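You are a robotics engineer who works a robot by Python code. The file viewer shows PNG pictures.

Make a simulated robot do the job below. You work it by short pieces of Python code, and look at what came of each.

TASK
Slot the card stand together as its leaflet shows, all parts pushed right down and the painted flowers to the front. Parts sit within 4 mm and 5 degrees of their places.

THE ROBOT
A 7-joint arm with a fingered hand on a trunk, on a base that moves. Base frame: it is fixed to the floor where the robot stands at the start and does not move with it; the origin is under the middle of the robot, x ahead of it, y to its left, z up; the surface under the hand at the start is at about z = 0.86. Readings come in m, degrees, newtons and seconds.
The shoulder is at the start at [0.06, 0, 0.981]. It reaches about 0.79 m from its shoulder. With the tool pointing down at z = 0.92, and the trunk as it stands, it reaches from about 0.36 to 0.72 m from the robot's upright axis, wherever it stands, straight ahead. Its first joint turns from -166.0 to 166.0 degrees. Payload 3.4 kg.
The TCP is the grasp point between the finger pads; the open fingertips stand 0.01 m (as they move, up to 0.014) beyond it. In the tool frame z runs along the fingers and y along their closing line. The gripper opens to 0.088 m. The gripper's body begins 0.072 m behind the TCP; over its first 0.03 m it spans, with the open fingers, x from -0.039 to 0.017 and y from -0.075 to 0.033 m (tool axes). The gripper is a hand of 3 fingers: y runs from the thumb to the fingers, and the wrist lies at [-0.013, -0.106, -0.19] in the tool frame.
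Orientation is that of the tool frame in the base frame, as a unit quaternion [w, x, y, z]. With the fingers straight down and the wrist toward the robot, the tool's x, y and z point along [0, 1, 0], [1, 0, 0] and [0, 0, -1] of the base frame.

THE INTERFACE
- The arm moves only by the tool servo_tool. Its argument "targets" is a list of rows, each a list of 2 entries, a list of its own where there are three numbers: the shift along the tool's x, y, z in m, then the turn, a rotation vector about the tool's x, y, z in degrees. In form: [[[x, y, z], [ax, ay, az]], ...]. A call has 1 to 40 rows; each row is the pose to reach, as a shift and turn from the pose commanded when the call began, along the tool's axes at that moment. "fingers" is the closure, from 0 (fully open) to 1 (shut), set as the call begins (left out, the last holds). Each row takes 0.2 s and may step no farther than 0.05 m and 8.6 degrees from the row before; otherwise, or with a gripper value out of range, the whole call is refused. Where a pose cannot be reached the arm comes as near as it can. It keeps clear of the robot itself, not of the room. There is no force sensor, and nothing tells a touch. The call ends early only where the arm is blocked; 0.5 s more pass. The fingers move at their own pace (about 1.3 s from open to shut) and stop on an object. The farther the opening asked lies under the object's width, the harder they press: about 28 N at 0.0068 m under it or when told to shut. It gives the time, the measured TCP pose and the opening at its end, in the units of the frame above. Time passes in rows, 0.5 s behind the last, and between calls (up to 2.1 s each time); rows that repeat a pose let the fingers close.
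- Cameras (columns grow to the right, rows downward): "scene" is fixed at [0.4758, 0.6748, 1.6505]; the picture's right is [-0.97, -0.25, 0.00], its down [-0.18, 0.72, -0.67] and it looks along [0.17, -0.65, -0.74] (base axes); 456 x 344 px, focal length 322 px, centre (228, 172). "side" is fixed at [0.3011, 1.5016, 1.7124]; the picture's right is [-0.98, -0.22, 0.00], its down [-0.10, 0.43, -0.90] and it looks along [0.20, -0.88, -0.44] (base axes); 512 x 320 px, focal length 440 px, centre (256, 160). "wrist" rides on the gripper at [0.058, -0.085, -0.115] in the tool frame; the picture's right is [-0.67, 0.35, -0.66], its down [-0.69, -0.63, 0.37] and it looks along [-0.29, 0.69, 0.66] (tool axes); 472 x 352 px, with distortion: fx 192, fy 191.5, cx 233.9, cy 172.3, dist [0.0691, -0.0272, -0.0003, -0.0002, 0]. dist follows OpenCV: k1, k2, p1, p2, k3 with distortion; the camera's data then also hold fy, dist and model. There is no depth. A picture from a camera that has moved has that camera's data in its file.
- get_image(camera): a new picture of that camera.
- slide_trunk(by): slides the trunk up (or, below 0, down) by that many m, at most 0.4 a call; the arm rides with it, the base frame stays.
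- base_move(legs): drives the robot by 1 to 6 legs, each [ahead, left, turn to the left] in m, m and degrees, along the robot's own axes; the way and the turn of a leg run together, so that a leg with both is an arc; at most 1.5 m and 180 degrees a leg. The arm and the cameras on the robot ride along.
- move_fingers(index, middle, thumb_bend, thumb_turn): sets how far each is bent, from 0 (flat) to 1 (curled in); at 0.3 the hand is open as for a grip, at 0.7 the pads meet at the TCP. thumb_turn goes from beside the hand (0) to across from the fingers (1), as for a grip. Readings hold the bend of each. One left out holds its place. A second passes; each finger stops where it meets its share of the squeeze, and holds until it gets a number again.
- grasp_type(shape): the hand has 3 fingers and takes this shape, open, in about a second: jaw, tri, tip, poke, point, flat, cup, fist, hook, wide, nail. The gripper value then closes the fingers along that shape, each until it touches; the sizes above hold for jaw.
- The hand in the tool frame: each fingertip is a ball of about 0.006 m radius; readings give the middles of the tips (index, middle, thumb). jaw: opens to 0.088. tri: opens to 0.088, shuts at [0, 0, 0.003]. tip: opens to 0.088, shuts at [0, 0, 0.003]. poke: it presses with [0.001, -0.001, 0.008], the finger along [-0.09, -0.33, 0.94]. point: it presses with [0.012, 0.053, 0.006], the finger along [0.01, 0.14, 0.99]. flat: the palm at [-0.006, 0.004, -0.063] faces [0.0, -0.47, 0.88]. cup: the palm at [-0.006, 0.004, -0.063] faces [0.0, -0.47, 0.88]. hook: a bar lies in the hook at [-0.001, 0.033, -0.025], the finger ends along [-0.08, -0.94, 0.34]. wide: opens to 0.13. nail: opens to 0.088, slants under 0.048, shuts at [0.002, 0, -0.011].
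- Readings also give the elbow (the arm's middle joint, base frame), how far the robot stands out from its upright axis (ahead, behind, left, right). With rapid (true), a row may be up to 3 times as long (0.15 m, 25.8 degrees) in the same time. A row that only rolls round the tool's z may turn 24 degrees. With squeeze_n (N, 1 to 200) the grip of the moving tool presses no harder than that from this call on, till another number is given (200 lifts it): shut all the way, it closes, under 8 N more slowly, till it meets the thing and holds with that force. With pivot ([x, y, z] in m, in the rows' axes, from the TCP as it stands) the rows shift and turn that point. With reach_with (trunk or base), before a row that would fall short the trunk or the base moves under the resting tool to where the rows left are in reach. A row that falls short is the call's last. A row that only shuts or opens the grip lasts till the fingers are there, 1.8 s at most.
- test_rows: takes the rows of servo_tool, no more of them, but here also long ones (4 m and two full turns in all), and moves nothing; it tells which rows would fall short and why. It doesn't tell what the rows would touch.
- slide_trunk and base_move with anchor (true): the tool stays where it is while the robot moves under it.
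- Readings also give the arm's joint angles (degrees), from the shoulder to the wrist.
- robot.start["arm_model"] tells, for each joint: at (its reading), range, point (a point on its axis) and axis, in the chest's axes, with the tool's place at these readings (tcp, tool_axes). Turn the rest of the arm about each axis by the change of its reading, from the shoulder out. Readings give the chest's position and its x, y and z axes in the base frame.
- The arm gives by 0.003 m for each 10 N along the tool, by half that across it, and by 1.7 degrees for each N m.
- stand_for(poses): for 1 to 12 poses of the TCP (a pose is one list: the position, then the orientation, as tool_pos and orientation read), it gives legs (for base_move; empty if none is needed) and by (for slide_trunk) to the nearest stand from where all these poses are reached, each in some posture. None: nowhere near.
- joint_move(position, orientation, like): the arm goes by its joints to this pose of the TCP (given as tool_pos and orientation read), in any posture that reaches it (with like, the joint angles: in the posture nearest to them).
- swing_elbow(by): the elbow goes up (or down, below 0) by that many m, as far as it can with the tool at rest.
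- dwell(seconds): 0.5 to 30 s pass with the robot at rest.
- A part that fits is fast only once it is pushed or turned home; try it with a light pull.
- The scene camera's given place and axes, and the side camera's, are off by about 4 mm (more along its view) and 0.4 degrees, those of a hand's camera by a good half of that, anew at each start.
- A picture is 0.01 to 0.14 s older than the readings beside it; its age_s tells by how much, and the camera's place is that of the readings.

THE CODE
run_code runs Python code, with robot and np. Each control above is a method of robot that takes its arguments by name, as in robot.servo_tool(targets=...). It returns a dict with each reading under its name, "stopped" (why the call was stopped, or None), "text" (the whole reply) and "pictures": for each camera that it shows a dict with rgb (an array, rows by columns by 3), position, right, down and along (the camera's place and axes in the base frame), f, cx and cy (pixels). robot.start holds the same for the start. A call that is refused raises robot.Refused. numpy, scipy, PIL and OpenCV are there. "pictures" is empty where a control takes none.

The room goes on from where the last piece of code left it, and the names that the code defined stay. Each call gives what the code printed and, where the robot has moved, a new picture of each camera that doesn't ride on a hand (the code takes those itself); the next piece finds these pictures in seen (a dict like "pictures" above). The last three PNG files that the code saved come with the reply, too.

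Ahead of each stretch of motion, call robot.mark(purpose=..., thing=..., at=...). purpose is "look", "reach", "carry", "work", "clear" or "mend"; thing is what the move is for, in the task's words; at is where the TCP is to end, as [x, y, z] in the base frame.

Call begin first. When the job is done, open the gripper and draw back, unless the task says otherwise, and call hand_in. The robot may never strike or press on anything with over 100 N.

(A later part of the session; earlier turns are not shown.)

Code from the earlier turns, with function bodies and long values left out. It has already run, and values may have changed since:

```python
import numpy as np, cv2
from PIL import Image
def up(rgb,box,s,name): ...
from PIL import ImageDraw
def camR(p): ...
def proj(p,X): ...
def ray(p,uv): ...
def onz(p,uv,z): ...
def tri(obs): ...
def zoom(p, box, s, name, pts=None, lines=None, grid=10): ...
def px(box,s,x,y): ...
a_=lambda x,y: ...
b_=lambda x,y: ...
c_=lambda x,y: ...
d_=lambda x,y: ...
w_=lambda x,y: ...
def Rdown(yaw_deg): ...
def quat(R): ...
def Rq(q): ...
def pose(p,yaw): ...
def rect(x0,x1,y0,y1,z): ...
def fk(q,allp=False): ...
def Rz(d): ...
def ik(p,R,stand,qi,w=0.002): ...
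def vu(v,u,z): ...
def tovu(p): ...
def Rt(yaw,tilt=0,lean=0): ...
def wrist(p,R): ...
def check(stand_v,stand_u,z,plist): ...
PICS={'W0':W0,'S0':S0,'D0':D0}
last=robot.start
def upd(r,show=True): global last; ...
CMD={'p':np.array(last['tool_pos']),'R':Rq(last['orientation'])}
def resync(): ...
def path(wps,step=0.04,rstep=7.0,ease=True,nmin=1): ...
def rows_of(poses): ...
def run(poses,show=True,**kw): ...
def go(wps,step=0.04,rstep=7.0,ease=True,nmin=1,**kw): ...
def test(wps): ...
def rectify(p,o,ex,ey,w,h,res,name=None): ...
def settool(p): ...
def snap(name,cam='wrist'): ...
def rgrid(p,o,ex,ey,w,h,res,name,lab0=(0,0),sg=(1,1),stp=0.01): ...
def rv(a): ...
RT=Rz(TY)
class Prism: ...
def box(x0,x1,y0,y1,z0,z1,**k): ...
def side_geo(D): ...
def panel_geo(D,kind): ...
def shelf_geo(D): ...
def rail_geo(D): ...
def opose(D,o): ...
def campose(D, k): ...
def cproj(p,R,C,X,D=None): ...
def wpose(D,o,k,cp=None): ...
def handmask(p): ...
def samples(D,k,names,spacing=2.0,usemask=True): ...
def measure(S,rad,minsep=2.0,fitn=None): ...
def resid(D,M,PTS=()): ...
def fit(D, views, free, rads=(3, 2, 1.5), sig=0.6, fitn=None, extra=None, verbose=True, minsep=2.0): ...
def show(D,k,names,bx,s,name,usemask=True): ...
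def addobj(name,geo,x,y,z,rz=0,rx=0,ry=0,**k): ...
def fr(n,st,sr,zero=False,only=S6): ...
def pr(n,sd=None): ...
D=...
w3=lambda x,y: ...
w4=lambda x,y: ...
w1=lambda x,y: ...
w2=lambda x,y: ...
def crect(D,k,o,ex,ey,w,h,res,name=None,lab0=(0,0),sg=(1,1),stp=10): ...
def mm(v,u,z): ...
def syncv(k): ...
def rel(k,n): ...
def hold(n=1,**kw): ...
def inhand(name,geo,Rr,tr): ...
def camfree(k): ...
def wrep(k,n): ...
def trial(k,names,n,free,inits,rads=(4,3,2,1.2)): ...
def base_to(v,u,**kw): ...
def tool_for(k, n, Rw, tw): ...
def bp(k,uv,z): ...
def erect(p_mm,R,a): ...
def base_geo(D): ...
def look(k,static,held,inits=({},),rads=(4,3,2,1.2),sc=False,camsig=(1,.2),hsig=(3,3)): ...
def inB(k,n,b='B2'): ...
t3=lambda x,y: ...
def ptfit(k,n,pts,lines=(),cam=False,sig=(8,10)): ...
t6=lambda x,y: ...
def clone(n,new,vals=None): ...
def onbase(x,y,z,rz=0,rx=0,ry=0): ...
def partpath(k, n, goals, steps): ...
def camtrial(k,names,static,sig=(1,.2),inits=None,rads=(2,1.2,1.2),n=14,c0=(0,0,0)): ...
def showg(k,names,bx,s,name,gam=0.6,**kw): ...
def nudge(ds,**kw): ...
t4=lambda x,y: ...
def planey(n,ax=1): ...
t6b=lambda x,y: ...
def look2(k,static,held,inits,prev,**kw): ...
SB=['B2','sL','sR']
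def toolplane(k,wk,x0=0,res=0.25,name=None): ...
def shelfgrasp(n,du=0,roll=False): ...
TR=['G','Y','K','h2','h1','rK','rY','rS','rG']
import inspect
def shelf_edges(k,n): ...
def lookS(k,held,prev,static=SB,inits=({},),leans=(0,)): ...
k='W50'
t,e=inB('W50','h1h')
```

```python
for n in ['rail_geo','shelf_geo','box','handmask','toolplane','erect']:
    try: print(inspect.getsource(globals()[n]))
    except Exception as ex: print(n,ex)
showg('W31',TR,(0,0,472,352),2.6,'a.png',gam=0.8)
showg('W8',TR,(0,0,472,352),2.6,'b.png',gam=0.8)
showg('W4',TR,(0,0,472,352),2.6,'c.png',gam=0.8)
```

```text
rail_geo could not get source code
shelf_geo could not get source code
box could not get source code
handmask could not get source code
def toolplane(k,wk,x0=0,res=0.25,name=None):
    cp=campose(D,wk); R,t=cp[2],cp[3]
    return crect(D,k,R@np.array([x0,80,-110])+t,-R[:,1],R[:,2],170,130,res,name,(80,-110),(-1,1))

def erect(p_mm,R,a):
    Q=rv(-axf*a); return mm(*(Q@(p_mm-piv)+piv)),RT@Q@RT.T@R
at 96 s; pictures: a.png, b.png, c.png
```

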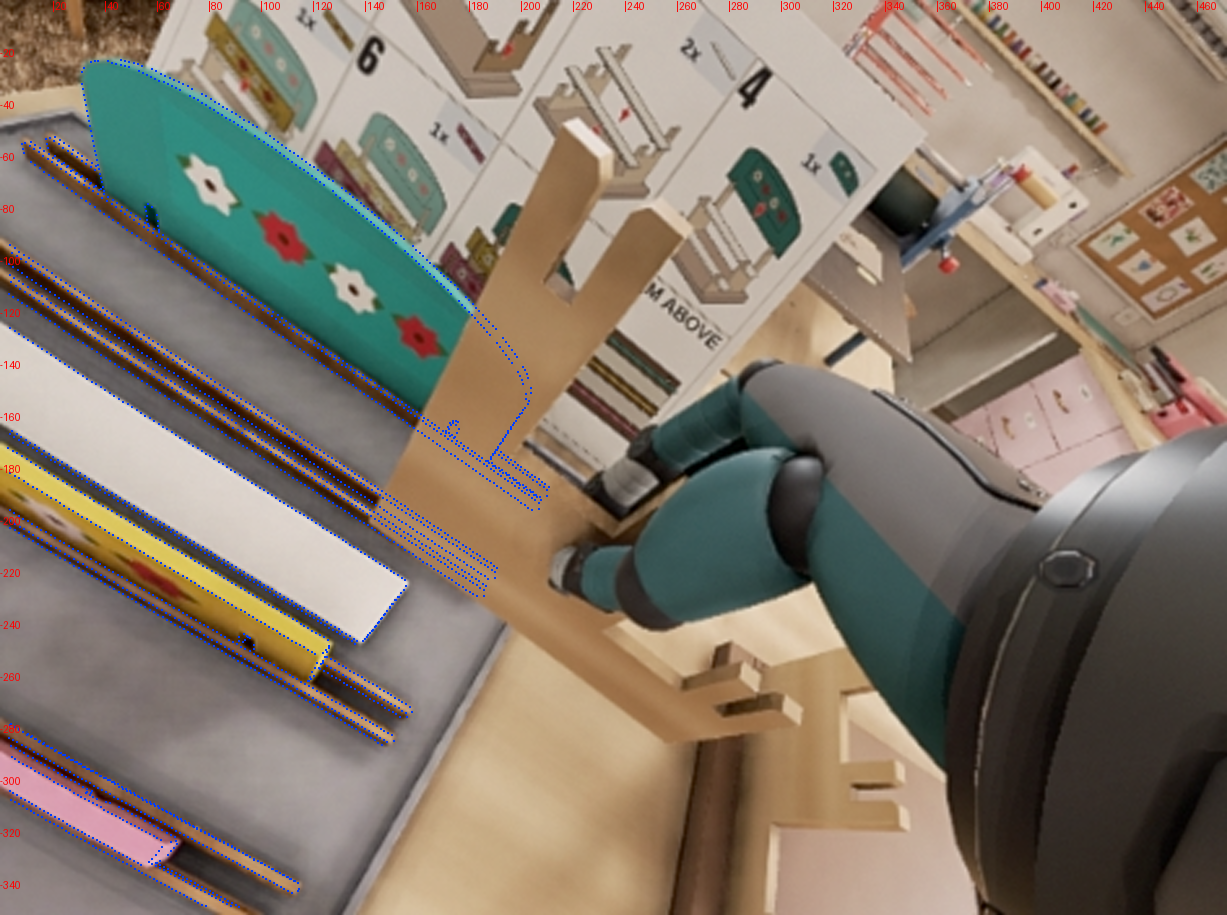

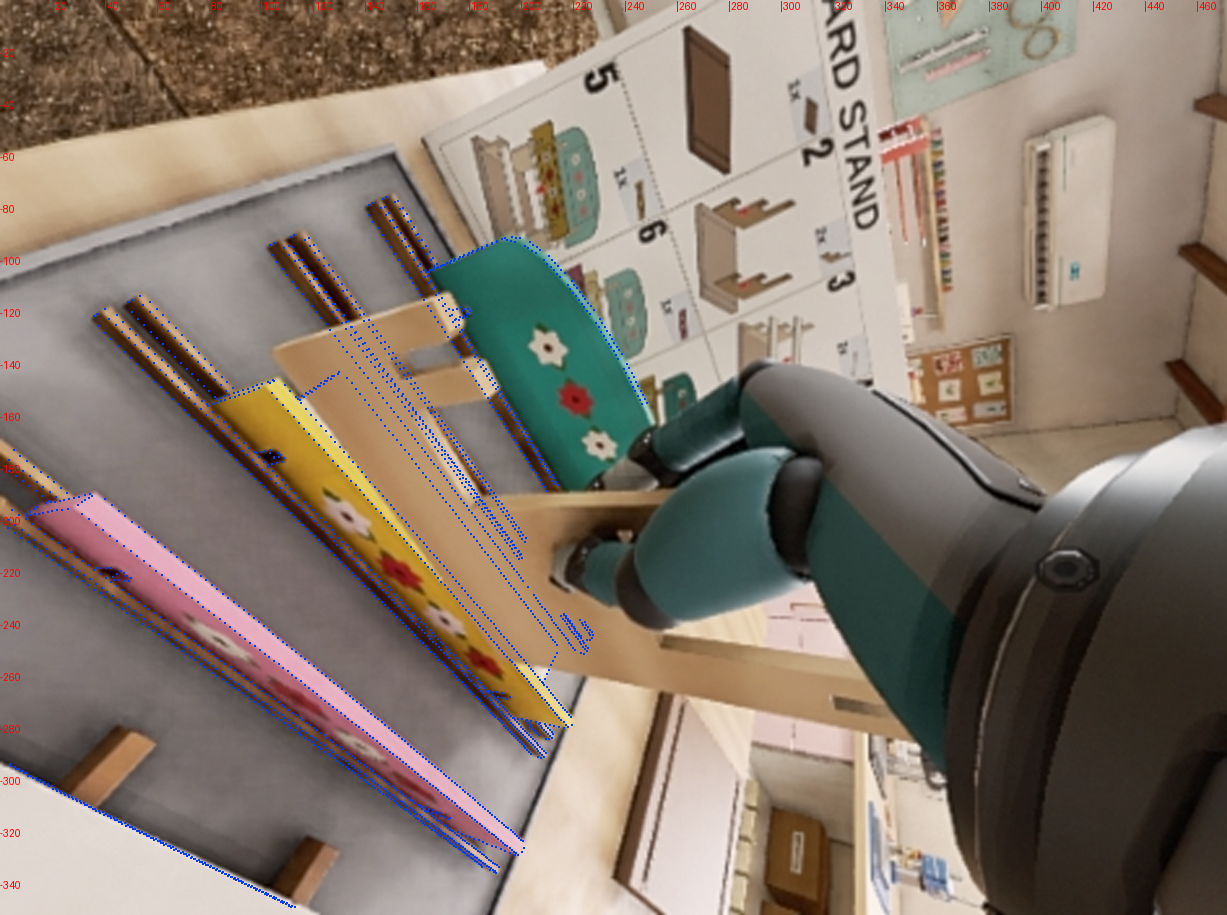

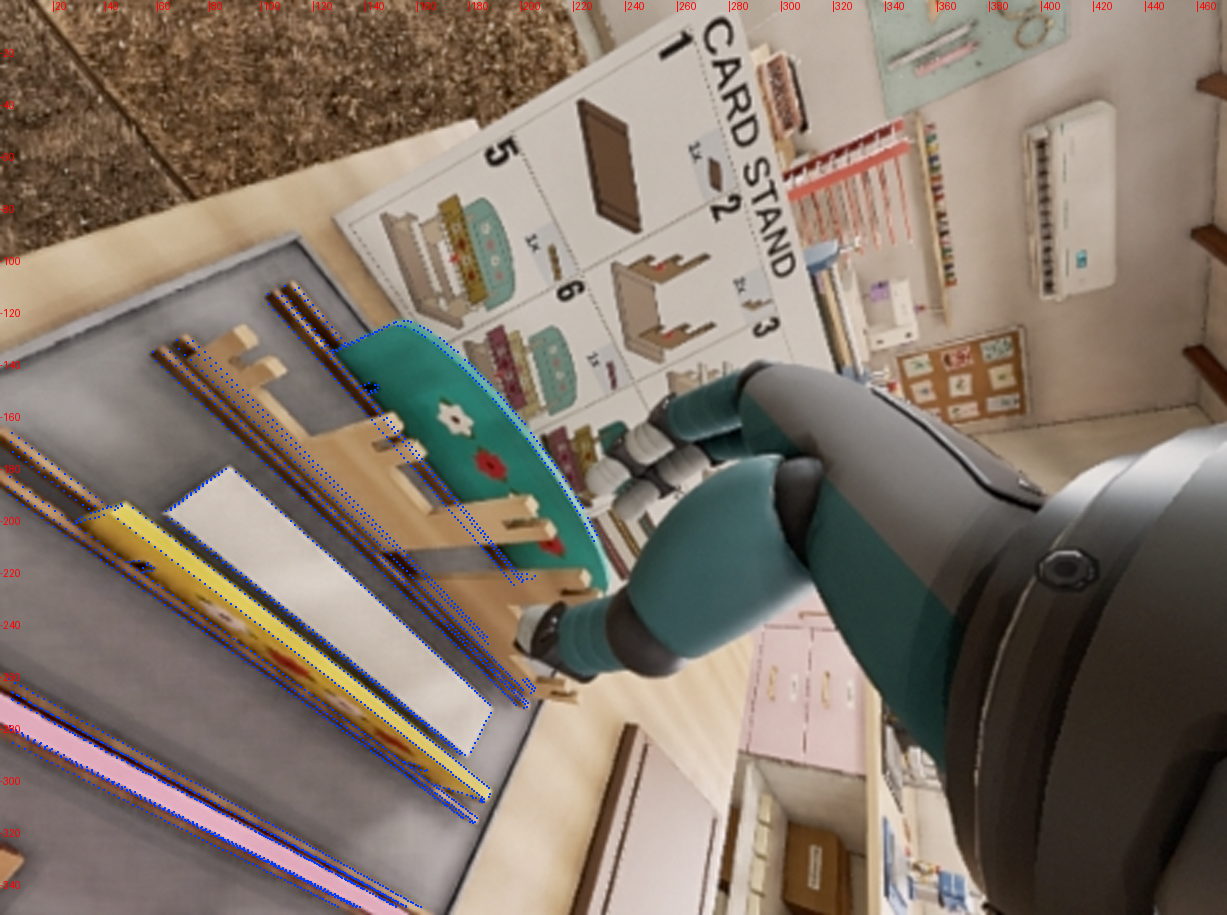

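```python
syncv('W50')
g2,R2=shelfgrasp('h2'); R2=RT@R2
p0=tovu(CMD['p'])*1000
hov=mm(640.5,346,945)
wps=[(mm(p0[0]-1,p0[1],p0[2]+35),CMD['R']),(mm(605,-85,995),CMD['R']),(mm(595,20,1005),R2),(mm(615,230,990),R2),(mm(638,335,965),R2),(hov,R2)]
test(wps+[(mm(640.5,346,877),R2)])
robot.mark(purpose='clear',thing='first shelf',at=[float(a) for a in wps[0][0]])
hold(1,fingers=0.42)
```

```text
every row is in reach
fingertips at the last pose, as now bent (base frame): [[0.725, 0.179, 0.873], [0.723, 0.165, 0.872], [0.682, 0.184, 0.874]]
t 97.5 stop None pos [ 0.571  -0.2547  0.9053] vu [ 0.6162 -0.1058  0.9053] q [0.001, 0.78, 0.625, -0.005] open 0.0501 
  joints [17.3, 38.2, -4.9, 95.4, 54.5, 19.3, -70.4] robot [0.0563, 0.0279, -14.5] chest [0.054, 0.0274, 1.1006] 
  tips [[0.0054, 0.0306, 0.0031], [-0.0105, 0.0324, 0.0028], [-0.0001, -0.0319, 0.0018]] bend [0.48, 0.47, 0.48, 1.0]
  rows 1 err vu mm [-0.9  1.2 -2. ] rot(tool) [ 0.07  0.19 -0.02]
at 98 s; pictures: scene, side
```

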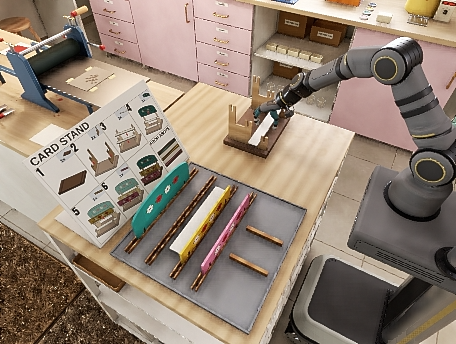

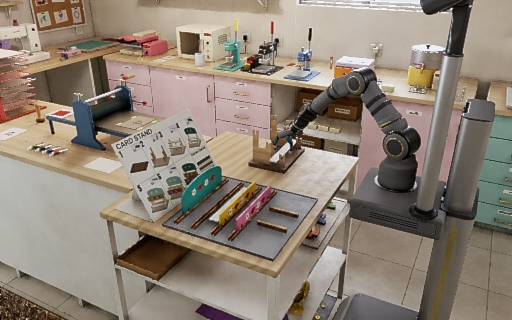

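```python
robot.mark(purpose='reach',thing='second shelf',at=[float(a) for a in mm(640.5,346,877)])
go(wps,step=0.042,fingers=0.22)
k='W51'; snap(k)
TR=['G','Y','K','h2','rK','rY','rS','rG']
camtrial(k,TR,TR,(1.5,.3)); print(campose(D,k)[3])
showg(k,TR,(0,0,472,352),2.6,'a.png',gam=0.8)
toolplane(k,k,0,name='b.png')
```

```text
t 101.6 stop None pos [0.7048 0.1801 0.943 ] vu [0.6385 0.3486 0.943 ] q [-0.001, 0.789, 0.614, 0.001] open 0.0676 
  joints [-56.2, 57.9, -39.5, 64.1, 16.5, 34.9, 30.3] robot [0.0563, 0.0279, -14.5] chest [0.0541, 0.0294, 1.1012] 
  tips [[0.0056, 0.0404, 0.0026], [-0.0104, 0.0394, 0.0028], [0.0007, -0.0408, 0.0019]] bend [0.4, 0.39, 0.39, 0.99]
  rows 14 err vu mm [-2.   2.6 -2. ] rot(tool) [ 0.02  0.13 -0.08]
cam W51 1513 1881 [-0.25 -0.58  0.56 -0.09 -0.03 -0.04] [1513, 1513, 1513, 1513, 1513]
[639.7278 348.6505 942.5965]
at 102 s; pictures: scene, side, a.png, b.png
```

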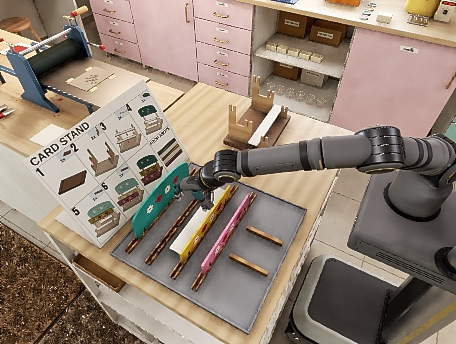

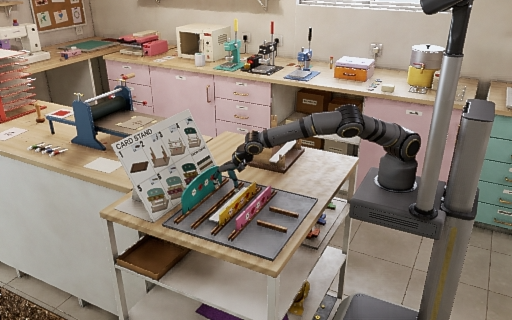

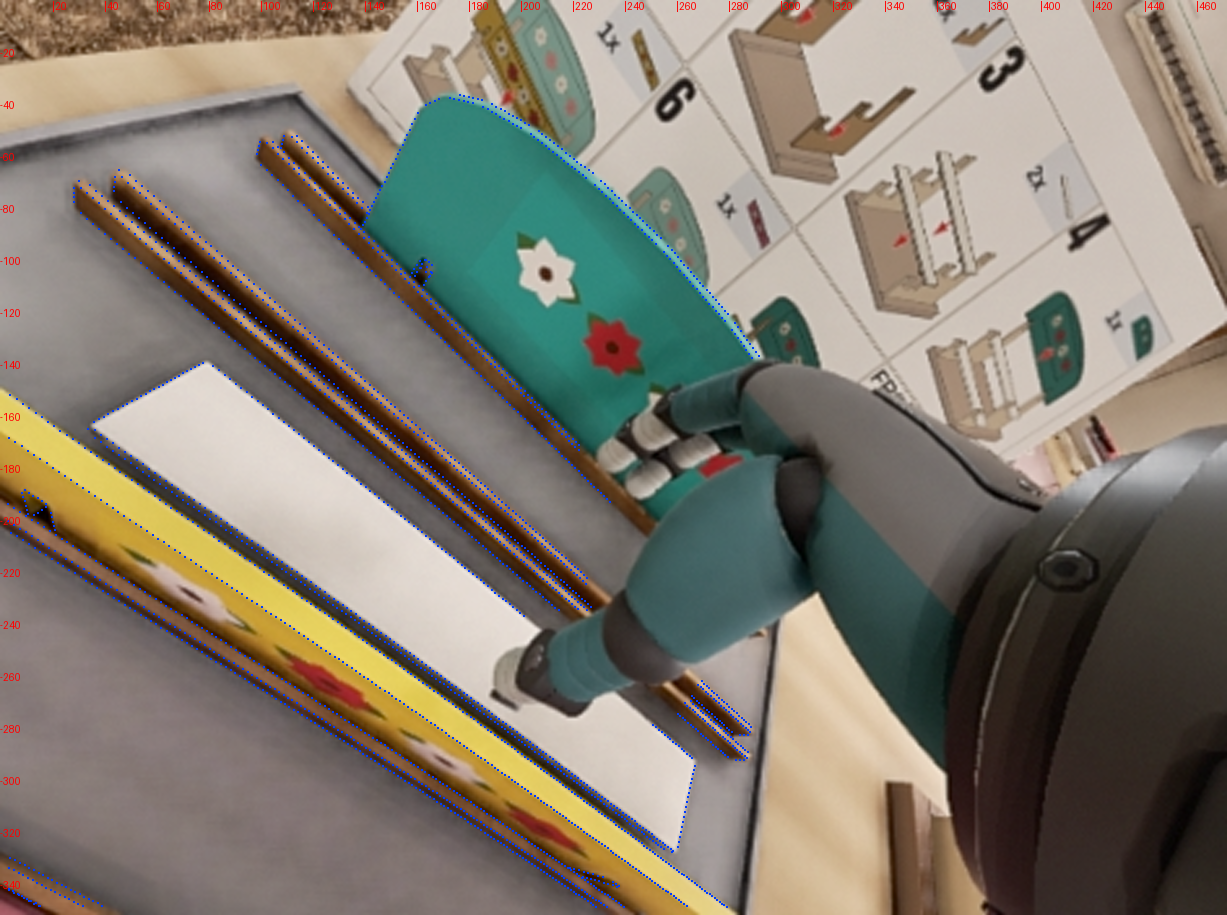

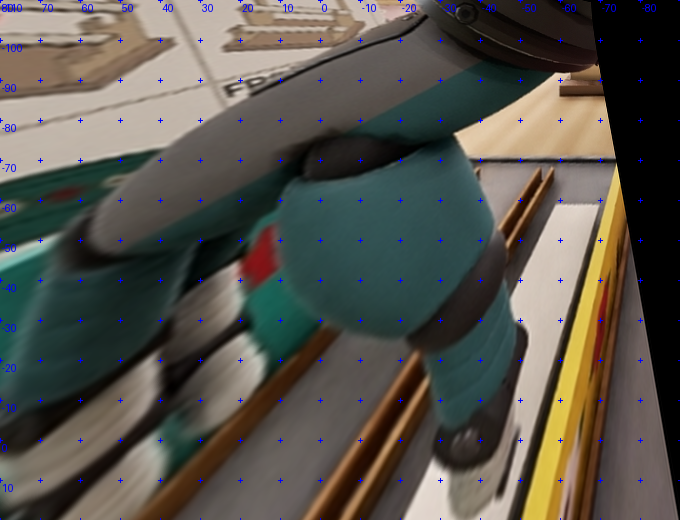

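```python
r=upd(robot.move_fingers(index=0.675,middle=0.675))
k='W52'; snap(k)
camtrial(k,TR,TR,(1.5,.3),c0=[D['W51.'+a] for a in 'xyz'],n=4); print(campose(D,k)[3], np.round(campose(D,k)[2],4))
fit(D,{k:TR},{**fr('h2',1,.5),**fr('Y',1,1,only=('x','ry','rz')),**fr(k,.3,.05)},rads=(1.5,1.2),verbose=True)
pr('h2');pr('Y'); print(campose(D,k)[3])
showg(k,TR,(130,110,330,330),4.5,'a.png',gam=0.8)
toolplane(k,k,0,name='b.png')
```

```text
t 102.9 stop None pos [0.7049 0.1802 0.9429] vu [0.6385 0.3487 0.9429] q [-0.001, 0.789, 0.614, 0.001] open 0.0532 
  joints [-56.2, 57.9, -39.5, 64.1, 16.5, 34.9, 30.3] robot [0.0563, 0.0279, -14.5] chest [0.0541, 0.0294, 1.1012] 
  tips [[0.0071, 0.0265, 0.0049], [-0.01, 0.0277, 0.0061], [0.0002, -0.0409, 0.0035]] bend [0.5, 0.49, 0.39, 0.99]
cam W52 1487 1863 [-0.2  -0.6   0.5  -0.09 -0.02 -0.04] [1487, 1487, 1487, 1487]
[639.7826 348.6311 942.5455] [[-0.0015  1.     -0.0014]
 [ 1.      0.0015  0.0032]
 [ 0.0032 -0.0014 -1.    ]]
n 1928 med|r| 0.091
h2 x=623.81 y=342.98 z=876.33 rx=-0.16 ry=0.28 rz=-0.05
Y x=586.99 y=356.04 z=863.98 rx=-0.06 ry=0.15 rz=0.02
[639.8403 348.5162 942.572 ]
at 103 s; pictures: scene, side, a.png, b.png
```

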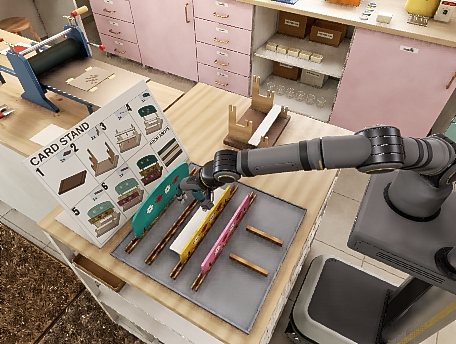

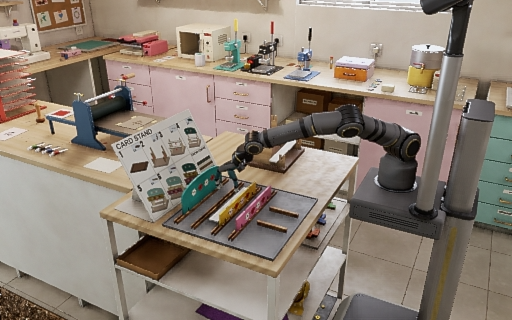

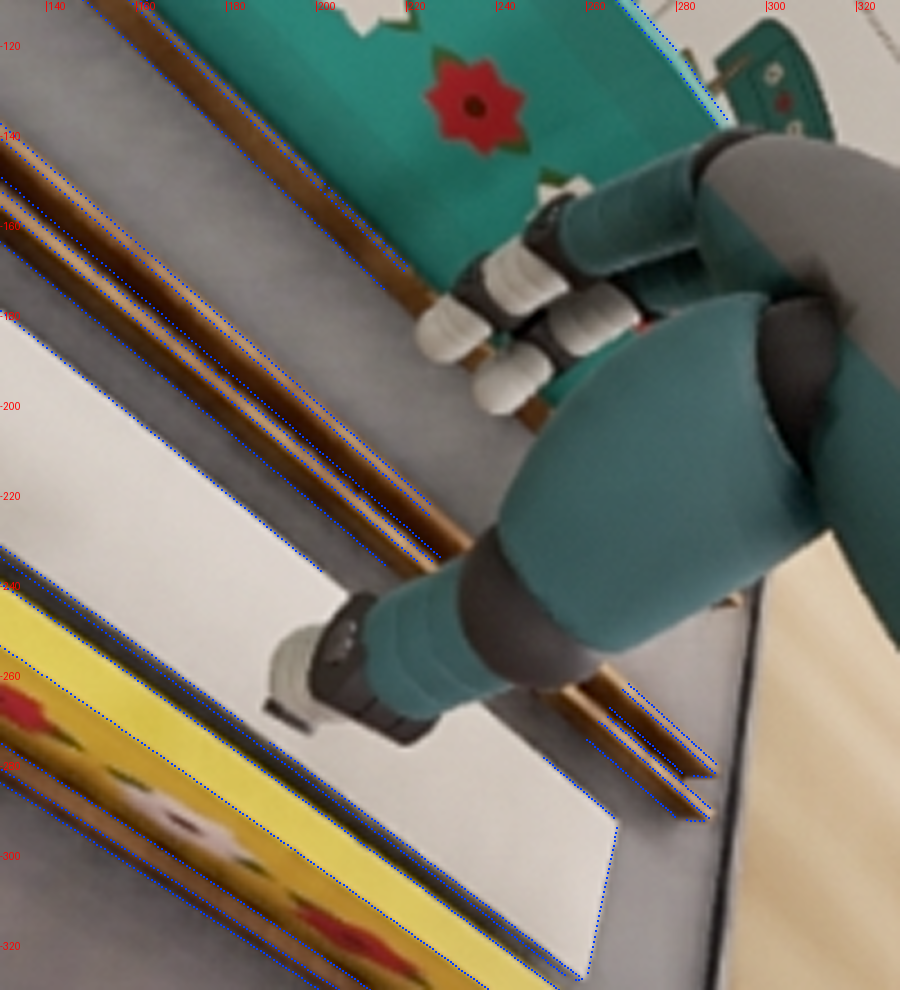

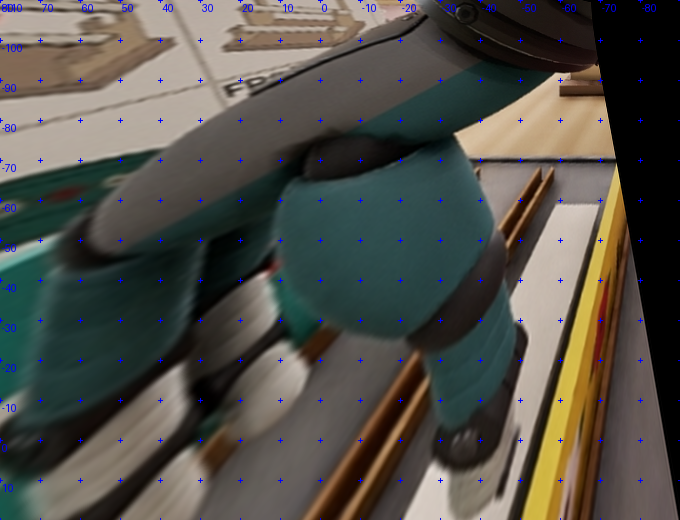

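```python
r=robot.get_image(camera='wrist'); print(r['text'])
```

```text
taken
at 103 s; pictures: none, as the robot has not moved
```

```python
snap('W53'); print(r.keys())
im=Image.new('RGB',(1260,600))
for i,kk in enumerate(['W51','W52','W53']):
    zoom(PICS[kk],(210,130,280,230),6,'t.png'); im.paste(Image.open('t.png'),(i*420,0))
im.save('t.png')
print(robot.test_rows(targets=[[[0,0,0],[0,0,0]]])['text'])
```

```text
dict_keys(['stopped', 'text', 'taken', 'pictures'])
every row is in reach
fingertips at the last pose, as now bent (base frame): [[0.733, 0.179, 0.939], [0.73, 0.162, 0.938], [0.665, 0.189, 0.941]]
at 103 s; pictures: scene, side, t.png
```

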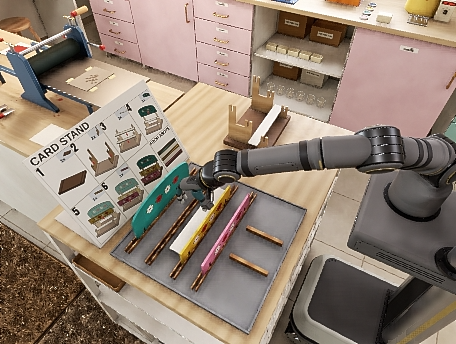

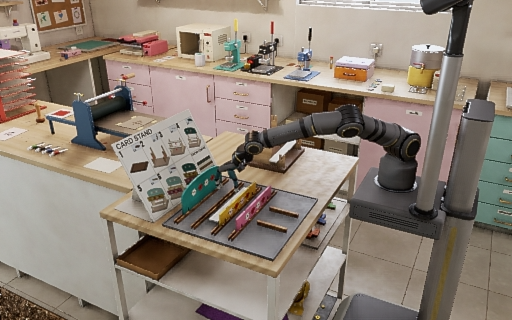

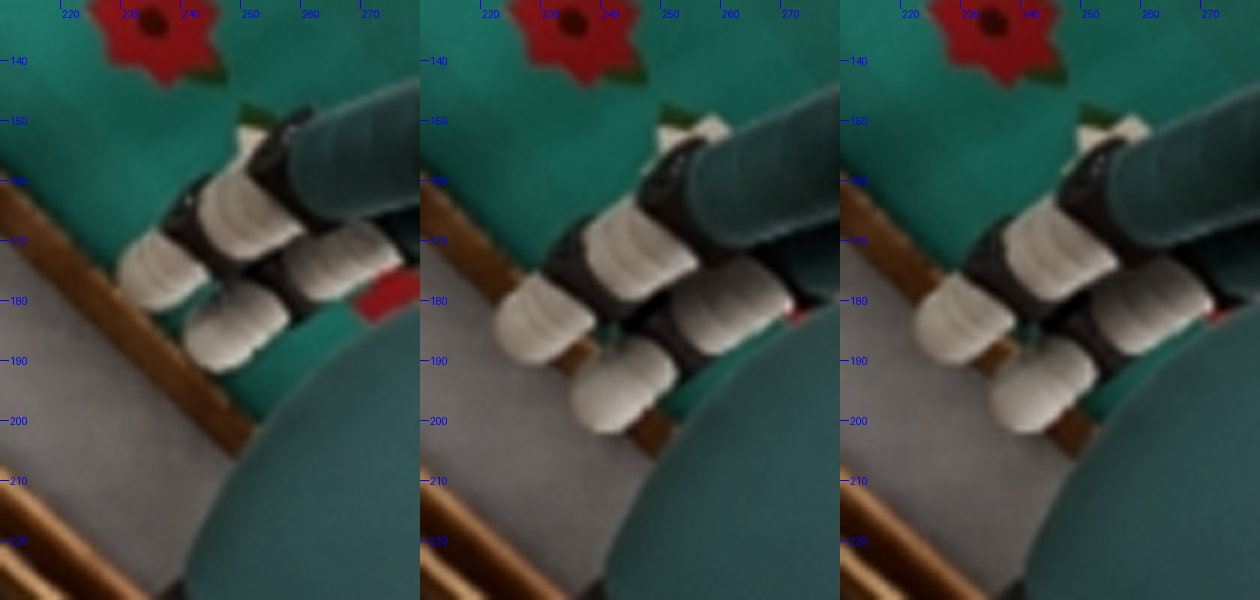

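```python
syncv('W52')
go([(mm(645.5,346,922),R2),(mm(645.5,345.5,899),R2)],step=0.025,squeeze_n=20)
```

```text
t 104.0 stop None pos [0.7105 0.1756 0.9022] vu [0.6451 0.3457 0.9022] q [-0.001, 0.789, 0.614, 0.001] open 0.0358 
  joints [-54.4, 62.8, -37.8, 63.2, 17.3, 30.8, 30.9] robot [0.0563, 0.0279, -14.5] chest [0.0542, 0.0294, 1.1012] 
  tips [[0.0054, 0.0094, 0.0032], [-0.0085, 0.0088, 0.0029], [0.0002, -0.0409, 0.0035]] bend [0.67, 0.67, 0.41, 0.99]
  rows 3 err vu mm [-0.4  0.2  3.2] rot(tool) [ 0.02  0.13 -0.08]
at 104 s; pictures: scene, side
```

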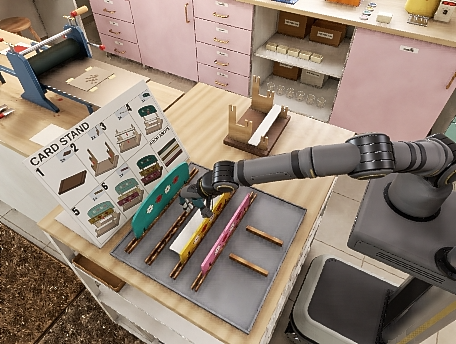

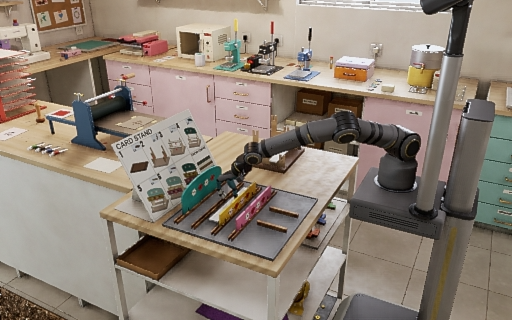

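```python
k='W54'; snap(k)
camtrial(k,TR,TR,(1.5,.3),c0=[D['W52.'+a] for a in 'xyz'],n=8); cp=campose(D,k); print(cp[3], np.round(cp[2],4))
fit(D,{k:TR},{**fr('h2',.5,.3),**fr('Y',1,1,only=('x','ry','rz')),**fr(k,.3,.05)},rads=(1.5,1.2),verbose=True)
pr('h2');pr('Y'); cp=campose(D,k); print(cp[3])
print('tips',np.round(np.array(last['fingertips'])*1000@cp[2].T+cp[3],1))
def drawtips(k,bx,s,name,names,r=6.3,gam=0.8):
    showg(k,names,bx,s,name,gam=gam); im=Image.open(name); d=ImageDraw.Draw(im); cp=campose(D,k)
    for t in PICS[k]['tips']*1000:
        c=cp[2]@t+cp[3]; w=c-cp[1]; w/=np.linalg.norm(w); a=np.cross(w,[0,0,1.]); a/=np.linalg.norm(a); b=np.cross(w,a)
        th=np.linspace(0,2*np.pi,40); X=c+r*(np.cos(th)[:,None]*a+np.sin(th)[:,None]*b)
        uv=cproj(PICS[k],cp[0],cp[1],X,D)
        for u,v in uv: x,y=(u-bx[0])*s,(v-bx[1])*s; d.ellipse([x-1,y-1,x+1,y+1],fill=(255,0,0))
    im.save(name)
drawtips(k,(160,150,280,290),7,'a.png',TR)
showg(k,TR,(0,0,472,352),2.6,'b.png',gam=0.8)
```

```text
cam W54 1349 1733 [ 0.77 -2.3  -0.5  -0.06 -0.   -0.03] [1348, 1348, 1347, 1346, 1346]
[645.9908 344.3641 900.4941] [[-0.0012  1.     -0.0023]
 [ 1.      0.0012  0.0037]
 [ 0.0037 -0.0023 -1.    ]]
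n 1784 med|r| 0.097
h2 x=623.91 y=343.12 z=876.29 rx=-0.20 ry=0.55 rz=-0.07
Y x=586.92 y=356.04 z=863.98 rx=-0.06 ry=0.27 rz=0.03
[646.0126 344.404  900.5281]
tips [[655.4 349.8 897.3]
 [654.8 335.9 897.6]
 [605.1 344.6 897.1]]
at 104 s; pictures: a.png, b.png
```

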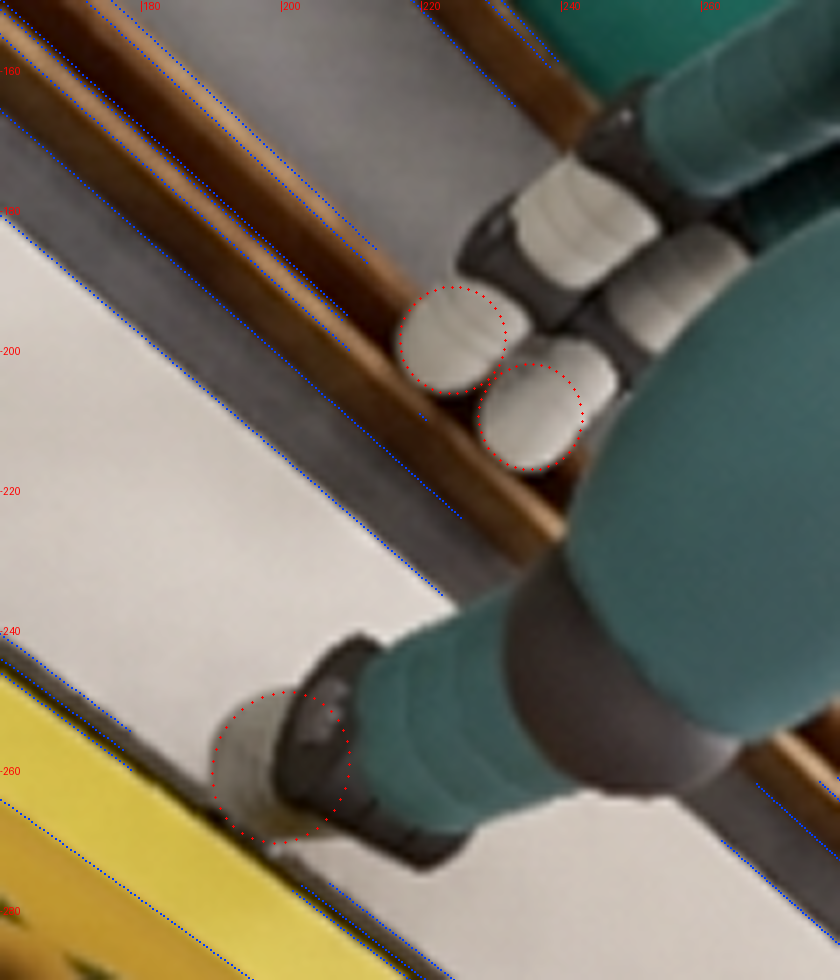

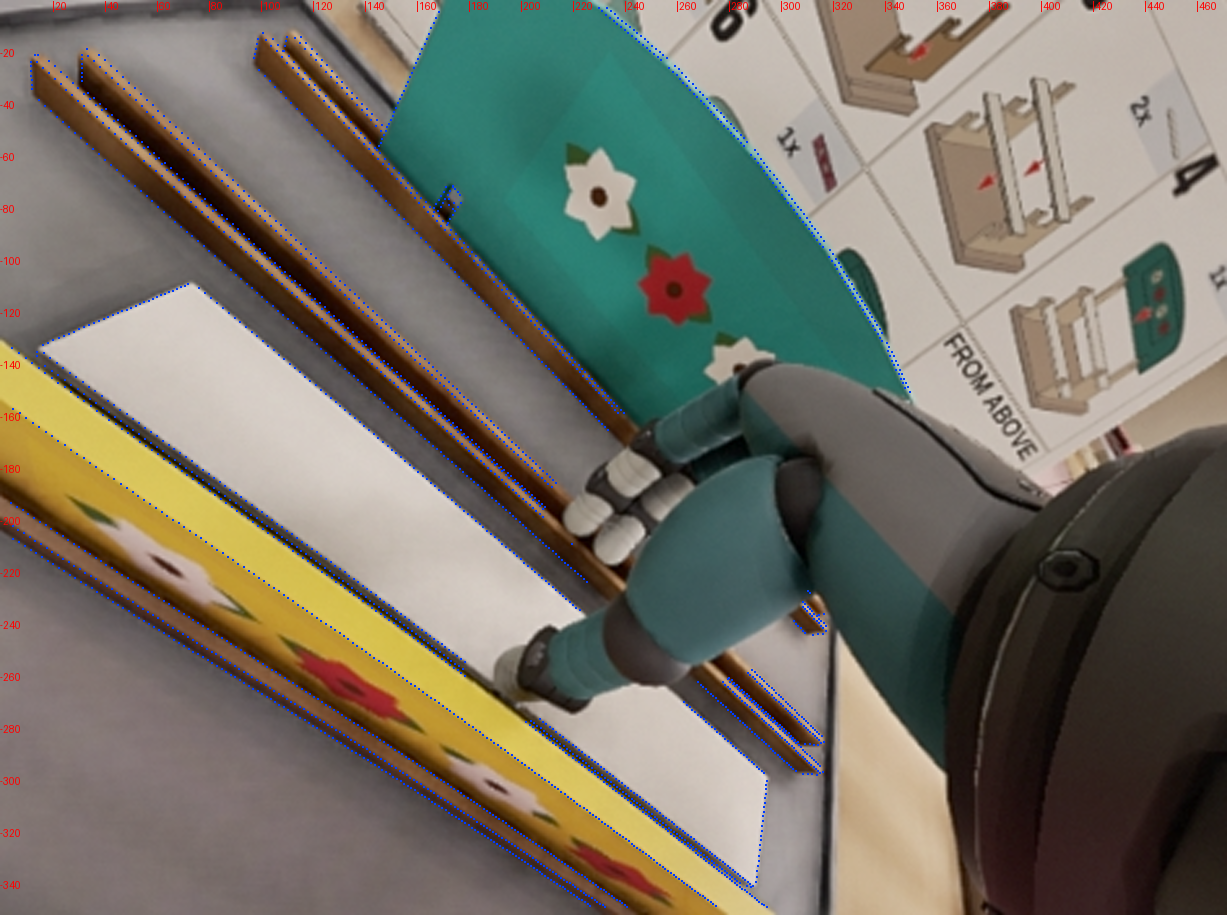

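```python
syncv(k)
run([(mm(643,345,892),R2),(mm(641.9,345,885),R2)],squeeze_n=8)
def lookT(k,prev,free_objs=('h2',)):
    snap(k)
    st=[n for n in TR if n not in free_objs]
    camtrial(k,TR,st,(1.5,.3),c0=[D[prev+'.'+a] for a in 'xyz'],n=8)
    for n in free_objs:
        trial(k,TR,n,fr(n,2,2),[{},{'x':1.5}],(3,2,1.2))
    cp=campose(D,k); print('tool',cp[3])
    print('tips',np.round(np.array(last['fingertips'])*1000@cp[2].T+cp[3],1))
lookT('W55','W54',('h2','Y')); k='W55'
drawtips(k,(160,150,280,290),7,'a.png',TR)
```

```text
t 104.8 stop None pos [0.7069 0.1745 0.8847] vu [0.6419 0.3437 0.8847] q [0.003, 0.789, 0.614, 0.0] open 0.0361 
  joints [-55.1, 64.1, -37.9, 64.5, 17.1, 28.7, 31.8] robot [0.0563, 0.0279, -14.5] chest [0.054, 0.0294, 1.1012] 
  tips [[0.0054, 0.0094, 0.0032], [-0.0085, 0.0088, 0.0029], [-0.0003, -0.0414, 0.0014]] bend [0.67, 0.67, 0.41, 0.99]
  rows 2 err vu mm [-0.  -1.3 -0.3] rot(tool) [-0.27 -0.24 -0.08]
cam W55 1005 1267 [ 1.25 -1.27 -0.92 -0.08  0.06 -0.01] [1005, 1005, 1005, 1005, 1005]
{} 154.9 165 [623.73, 343.15, 876.36, -0.2, -0.14, -0.11]
{'x': 1.5} 155.8 166 [623.78, 343.26, 876.29, -0.26, -0.15, -0.15]
{} 298.8 346 [586.66, 356.03, 861.94, -0.6, 1.23, -0.17]
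{'x': 1.5} 297.9 346 [587.46, 356.03, 861.56, -0.58, 0.55, -0.16]
tool [642.4332 343.2308 884.3335]
tips [[651.8 348.6 881.1]
 [651.3 334.7 881.5]
 [601.  342.9 882.8]]
at 105 s; pictures: scene, side, a.png
```

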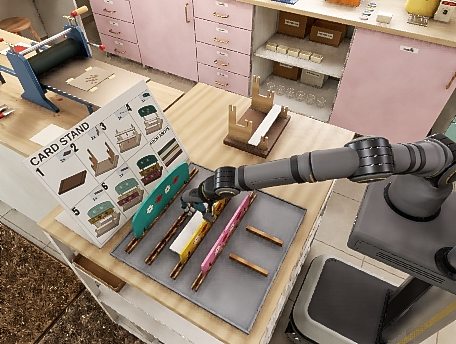

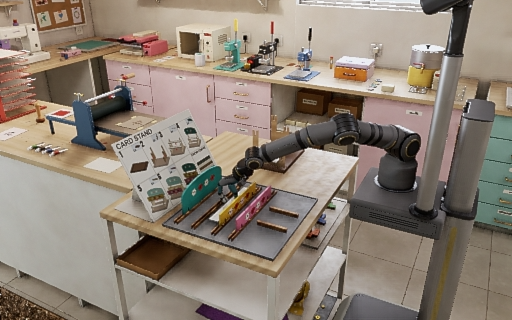

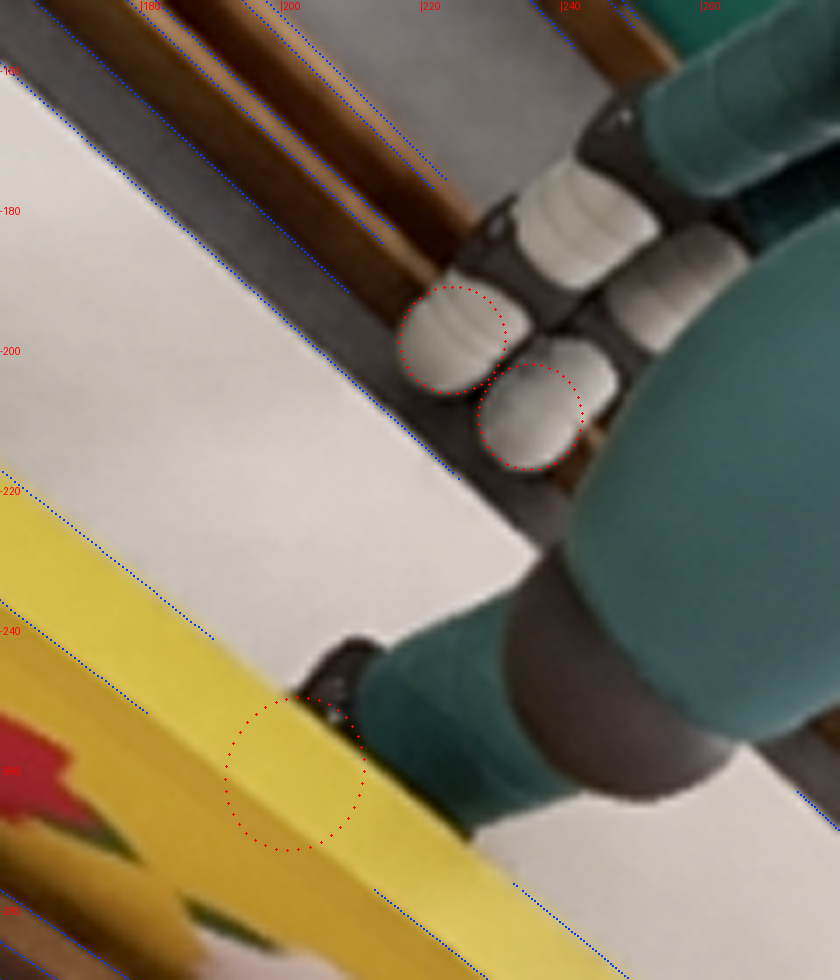

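```python
D.update({'Y.x':587.0,'Y.y':356.04,'Y.z':863.98,'Y.rx':-0.06,'Y.ry':0.1,'Y.rz':0.02})
p0=CMD['p'].copy()
run([(p0+mm(0.7,1.0,-3.5),R2),(p0+mm(0.9,1.5,-8.2),R2)])
lookT('W56','W55',('h2',)); k='W56'
print(np.round(rel(k,'h2')[1],2))
drawtips(k,(160,150,280,290),7,'a.png',TR)
showg(k,TR,(0,0,472,352),2.6,'b.png',gam=0.8)
```

```text
t 105.8 stop None pos [0.7065 0.1763 0.8807] vu [0.6411 0.3453 0.8807] q [0.004, 0.79, 0.613, 0.0] open 0.0345 
  joints [-55.5, 64.9, -38.1, 64.3, 17.1, 28.3, 32.6] robot [0.0563, 0.0279, -14.5] chest [0.0538, 0.0273, 1.1017] 
  tips [[0.0054, 0.0094, 0.0032], [-0.0095, 0.0062, 0.0014], [-0.0005, -0.0403, 0.0033]] bend [0.67, 0.7, 0.42, 0.99]
  rows 2 err vu mm [-1.7 -1.2  3.9] rot(tool) [-0.36 -0.31  0.08]
cam W56 1241 1628 [ 1.95 -1.89 -0.11 -0.06  0.   -0.01] [1241, 1241, 1241, 1239, 1239]
{} 138.1 148 [625.73, 343.2, 876.42, -0.16, -0.47, -0.47]
{'x': 1.5} 138.3 148 [625.78, 343.3, 876.35, -0.22, -0.49, -0.52]
tool [641.4854 344.6727 879.6515]
tips [[650.9 350.1 876.5]
 [647.7 335.2 878.3]
 [601.2 344.2 876.1]]
[ -1.36 -15.73   3.2 ]
at 106 s; pictures: scene, side, a.png, b.png
```

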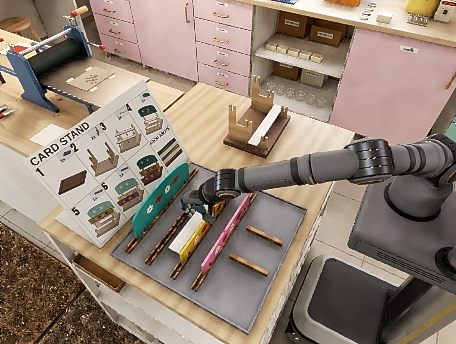

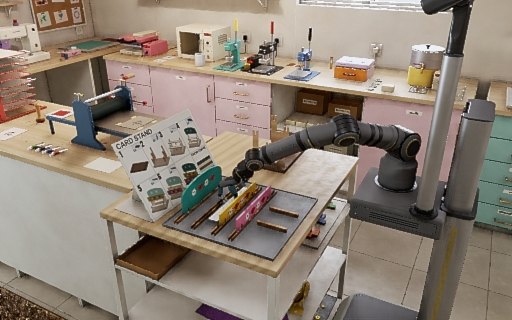

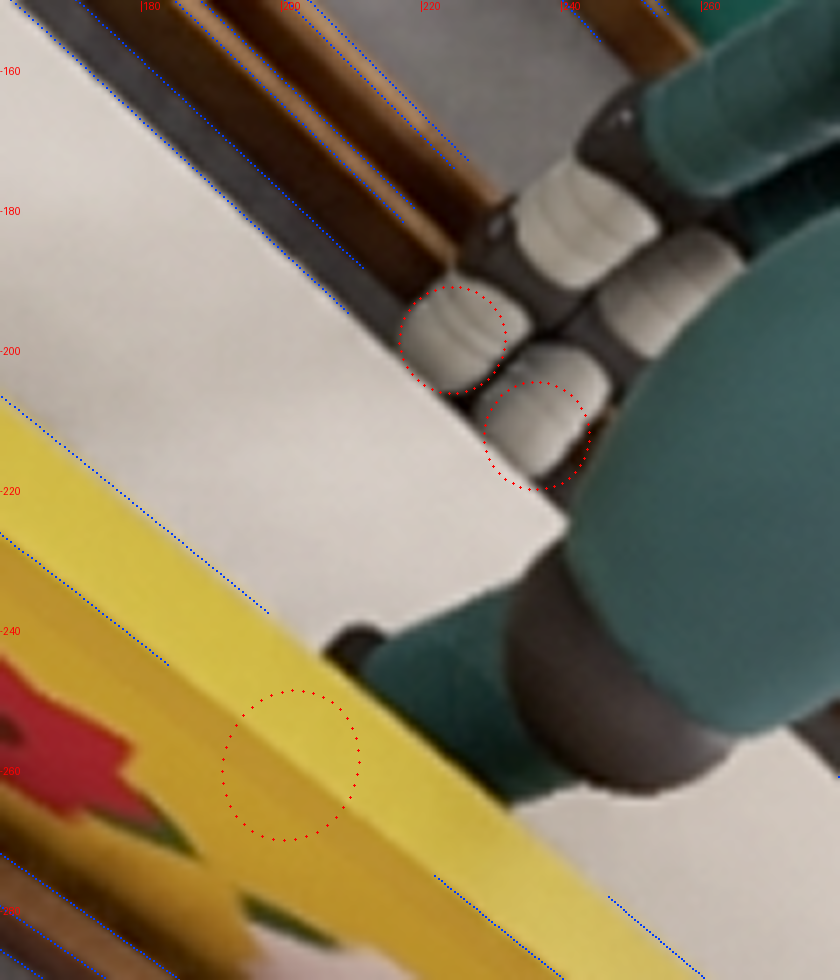

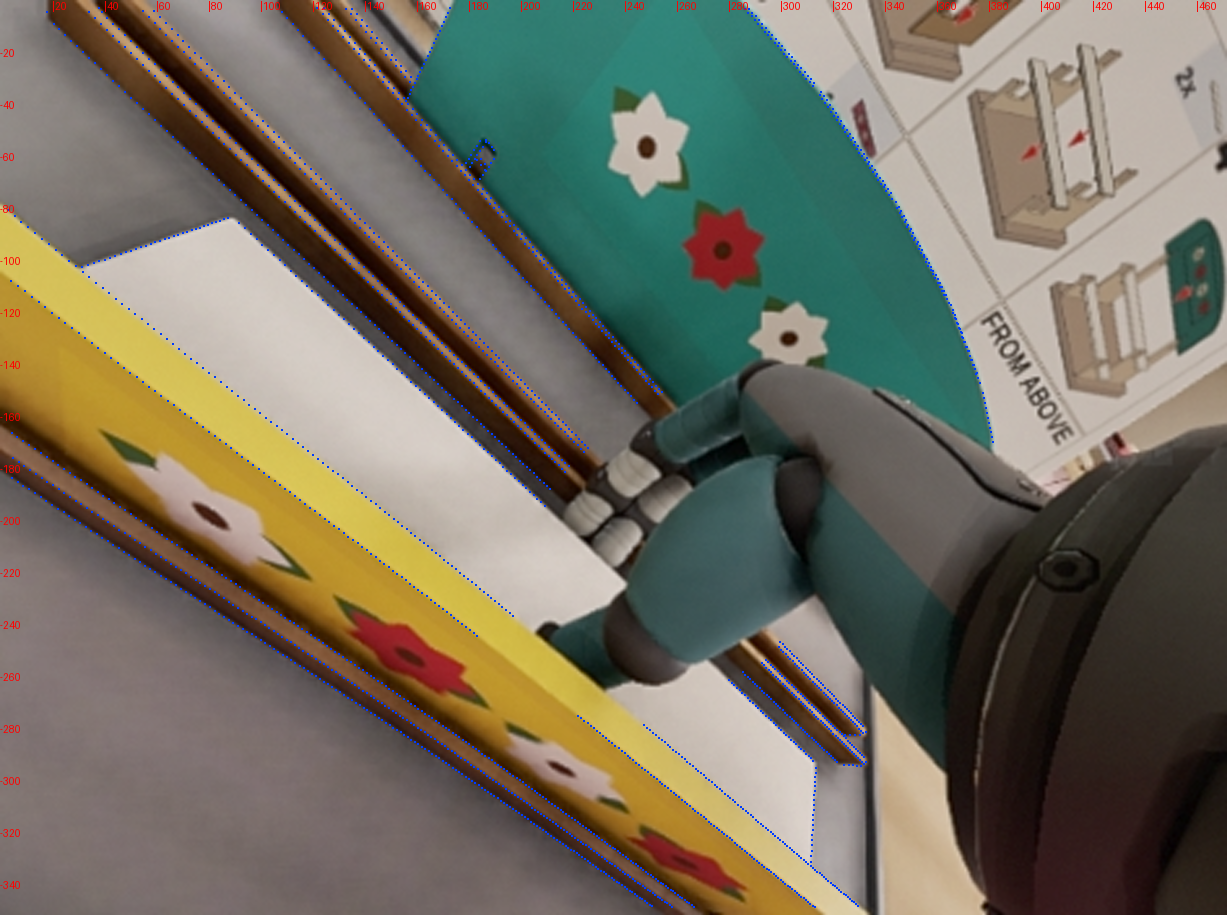

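```python
r=upd(robot.move_fingers(index=0.78,middle=0.78,thumb_bend=0.49))
lookT('W57','W56',('h2',)); k='W57'
print(np.round(rel(k,'h2')[1],2))
drawtips(k,(160,150,280,290),7,'a.png',TR)
```

```text
t 107.0 stop None pos [0.7068 0.1785 0.8797] vu [0.6408 0.3475 0.8797] q [0.004, 0.789, 0.614, 0.001] open 0.0286 
  joints [-55.5, 65.0, -38.0, 64.3, 17.1, 28.2, 32.6] robot [0.0563, 0.0279, -14.5] chest [0.0541, 0.0278, 1.1016] 
  tips [[0.0067, 0.0052, 0.0014], [-0.0088, 0.0054, 0.0008], [0.001, -0.0382, 0.0027]] bend [0.71, 0.71, 0.47, 0.99]
cam W57 1240 1624 [-0.73 -1.1  -0.12 -0.07  0.05 -0.06] [577, 575, 575, 574, 570]
{} 138.0 148 [624.96, 344.42, 876.59, -0.01, -0.53, -0.72]
{'x': 1.5} 138.1 148 [625.01, 344.54, 876.52, -0.08, -0.56, -0.76]
tool [640.9536 345.9094 878.2736]
tips [[646.2 352.6 876.9]
 [646.4 337.1 877.5]
 [602.8 346.9 875.4]]
[ -1.34 -15.96   1.67]
at 107 s; pictures: scene, side, a.png
```

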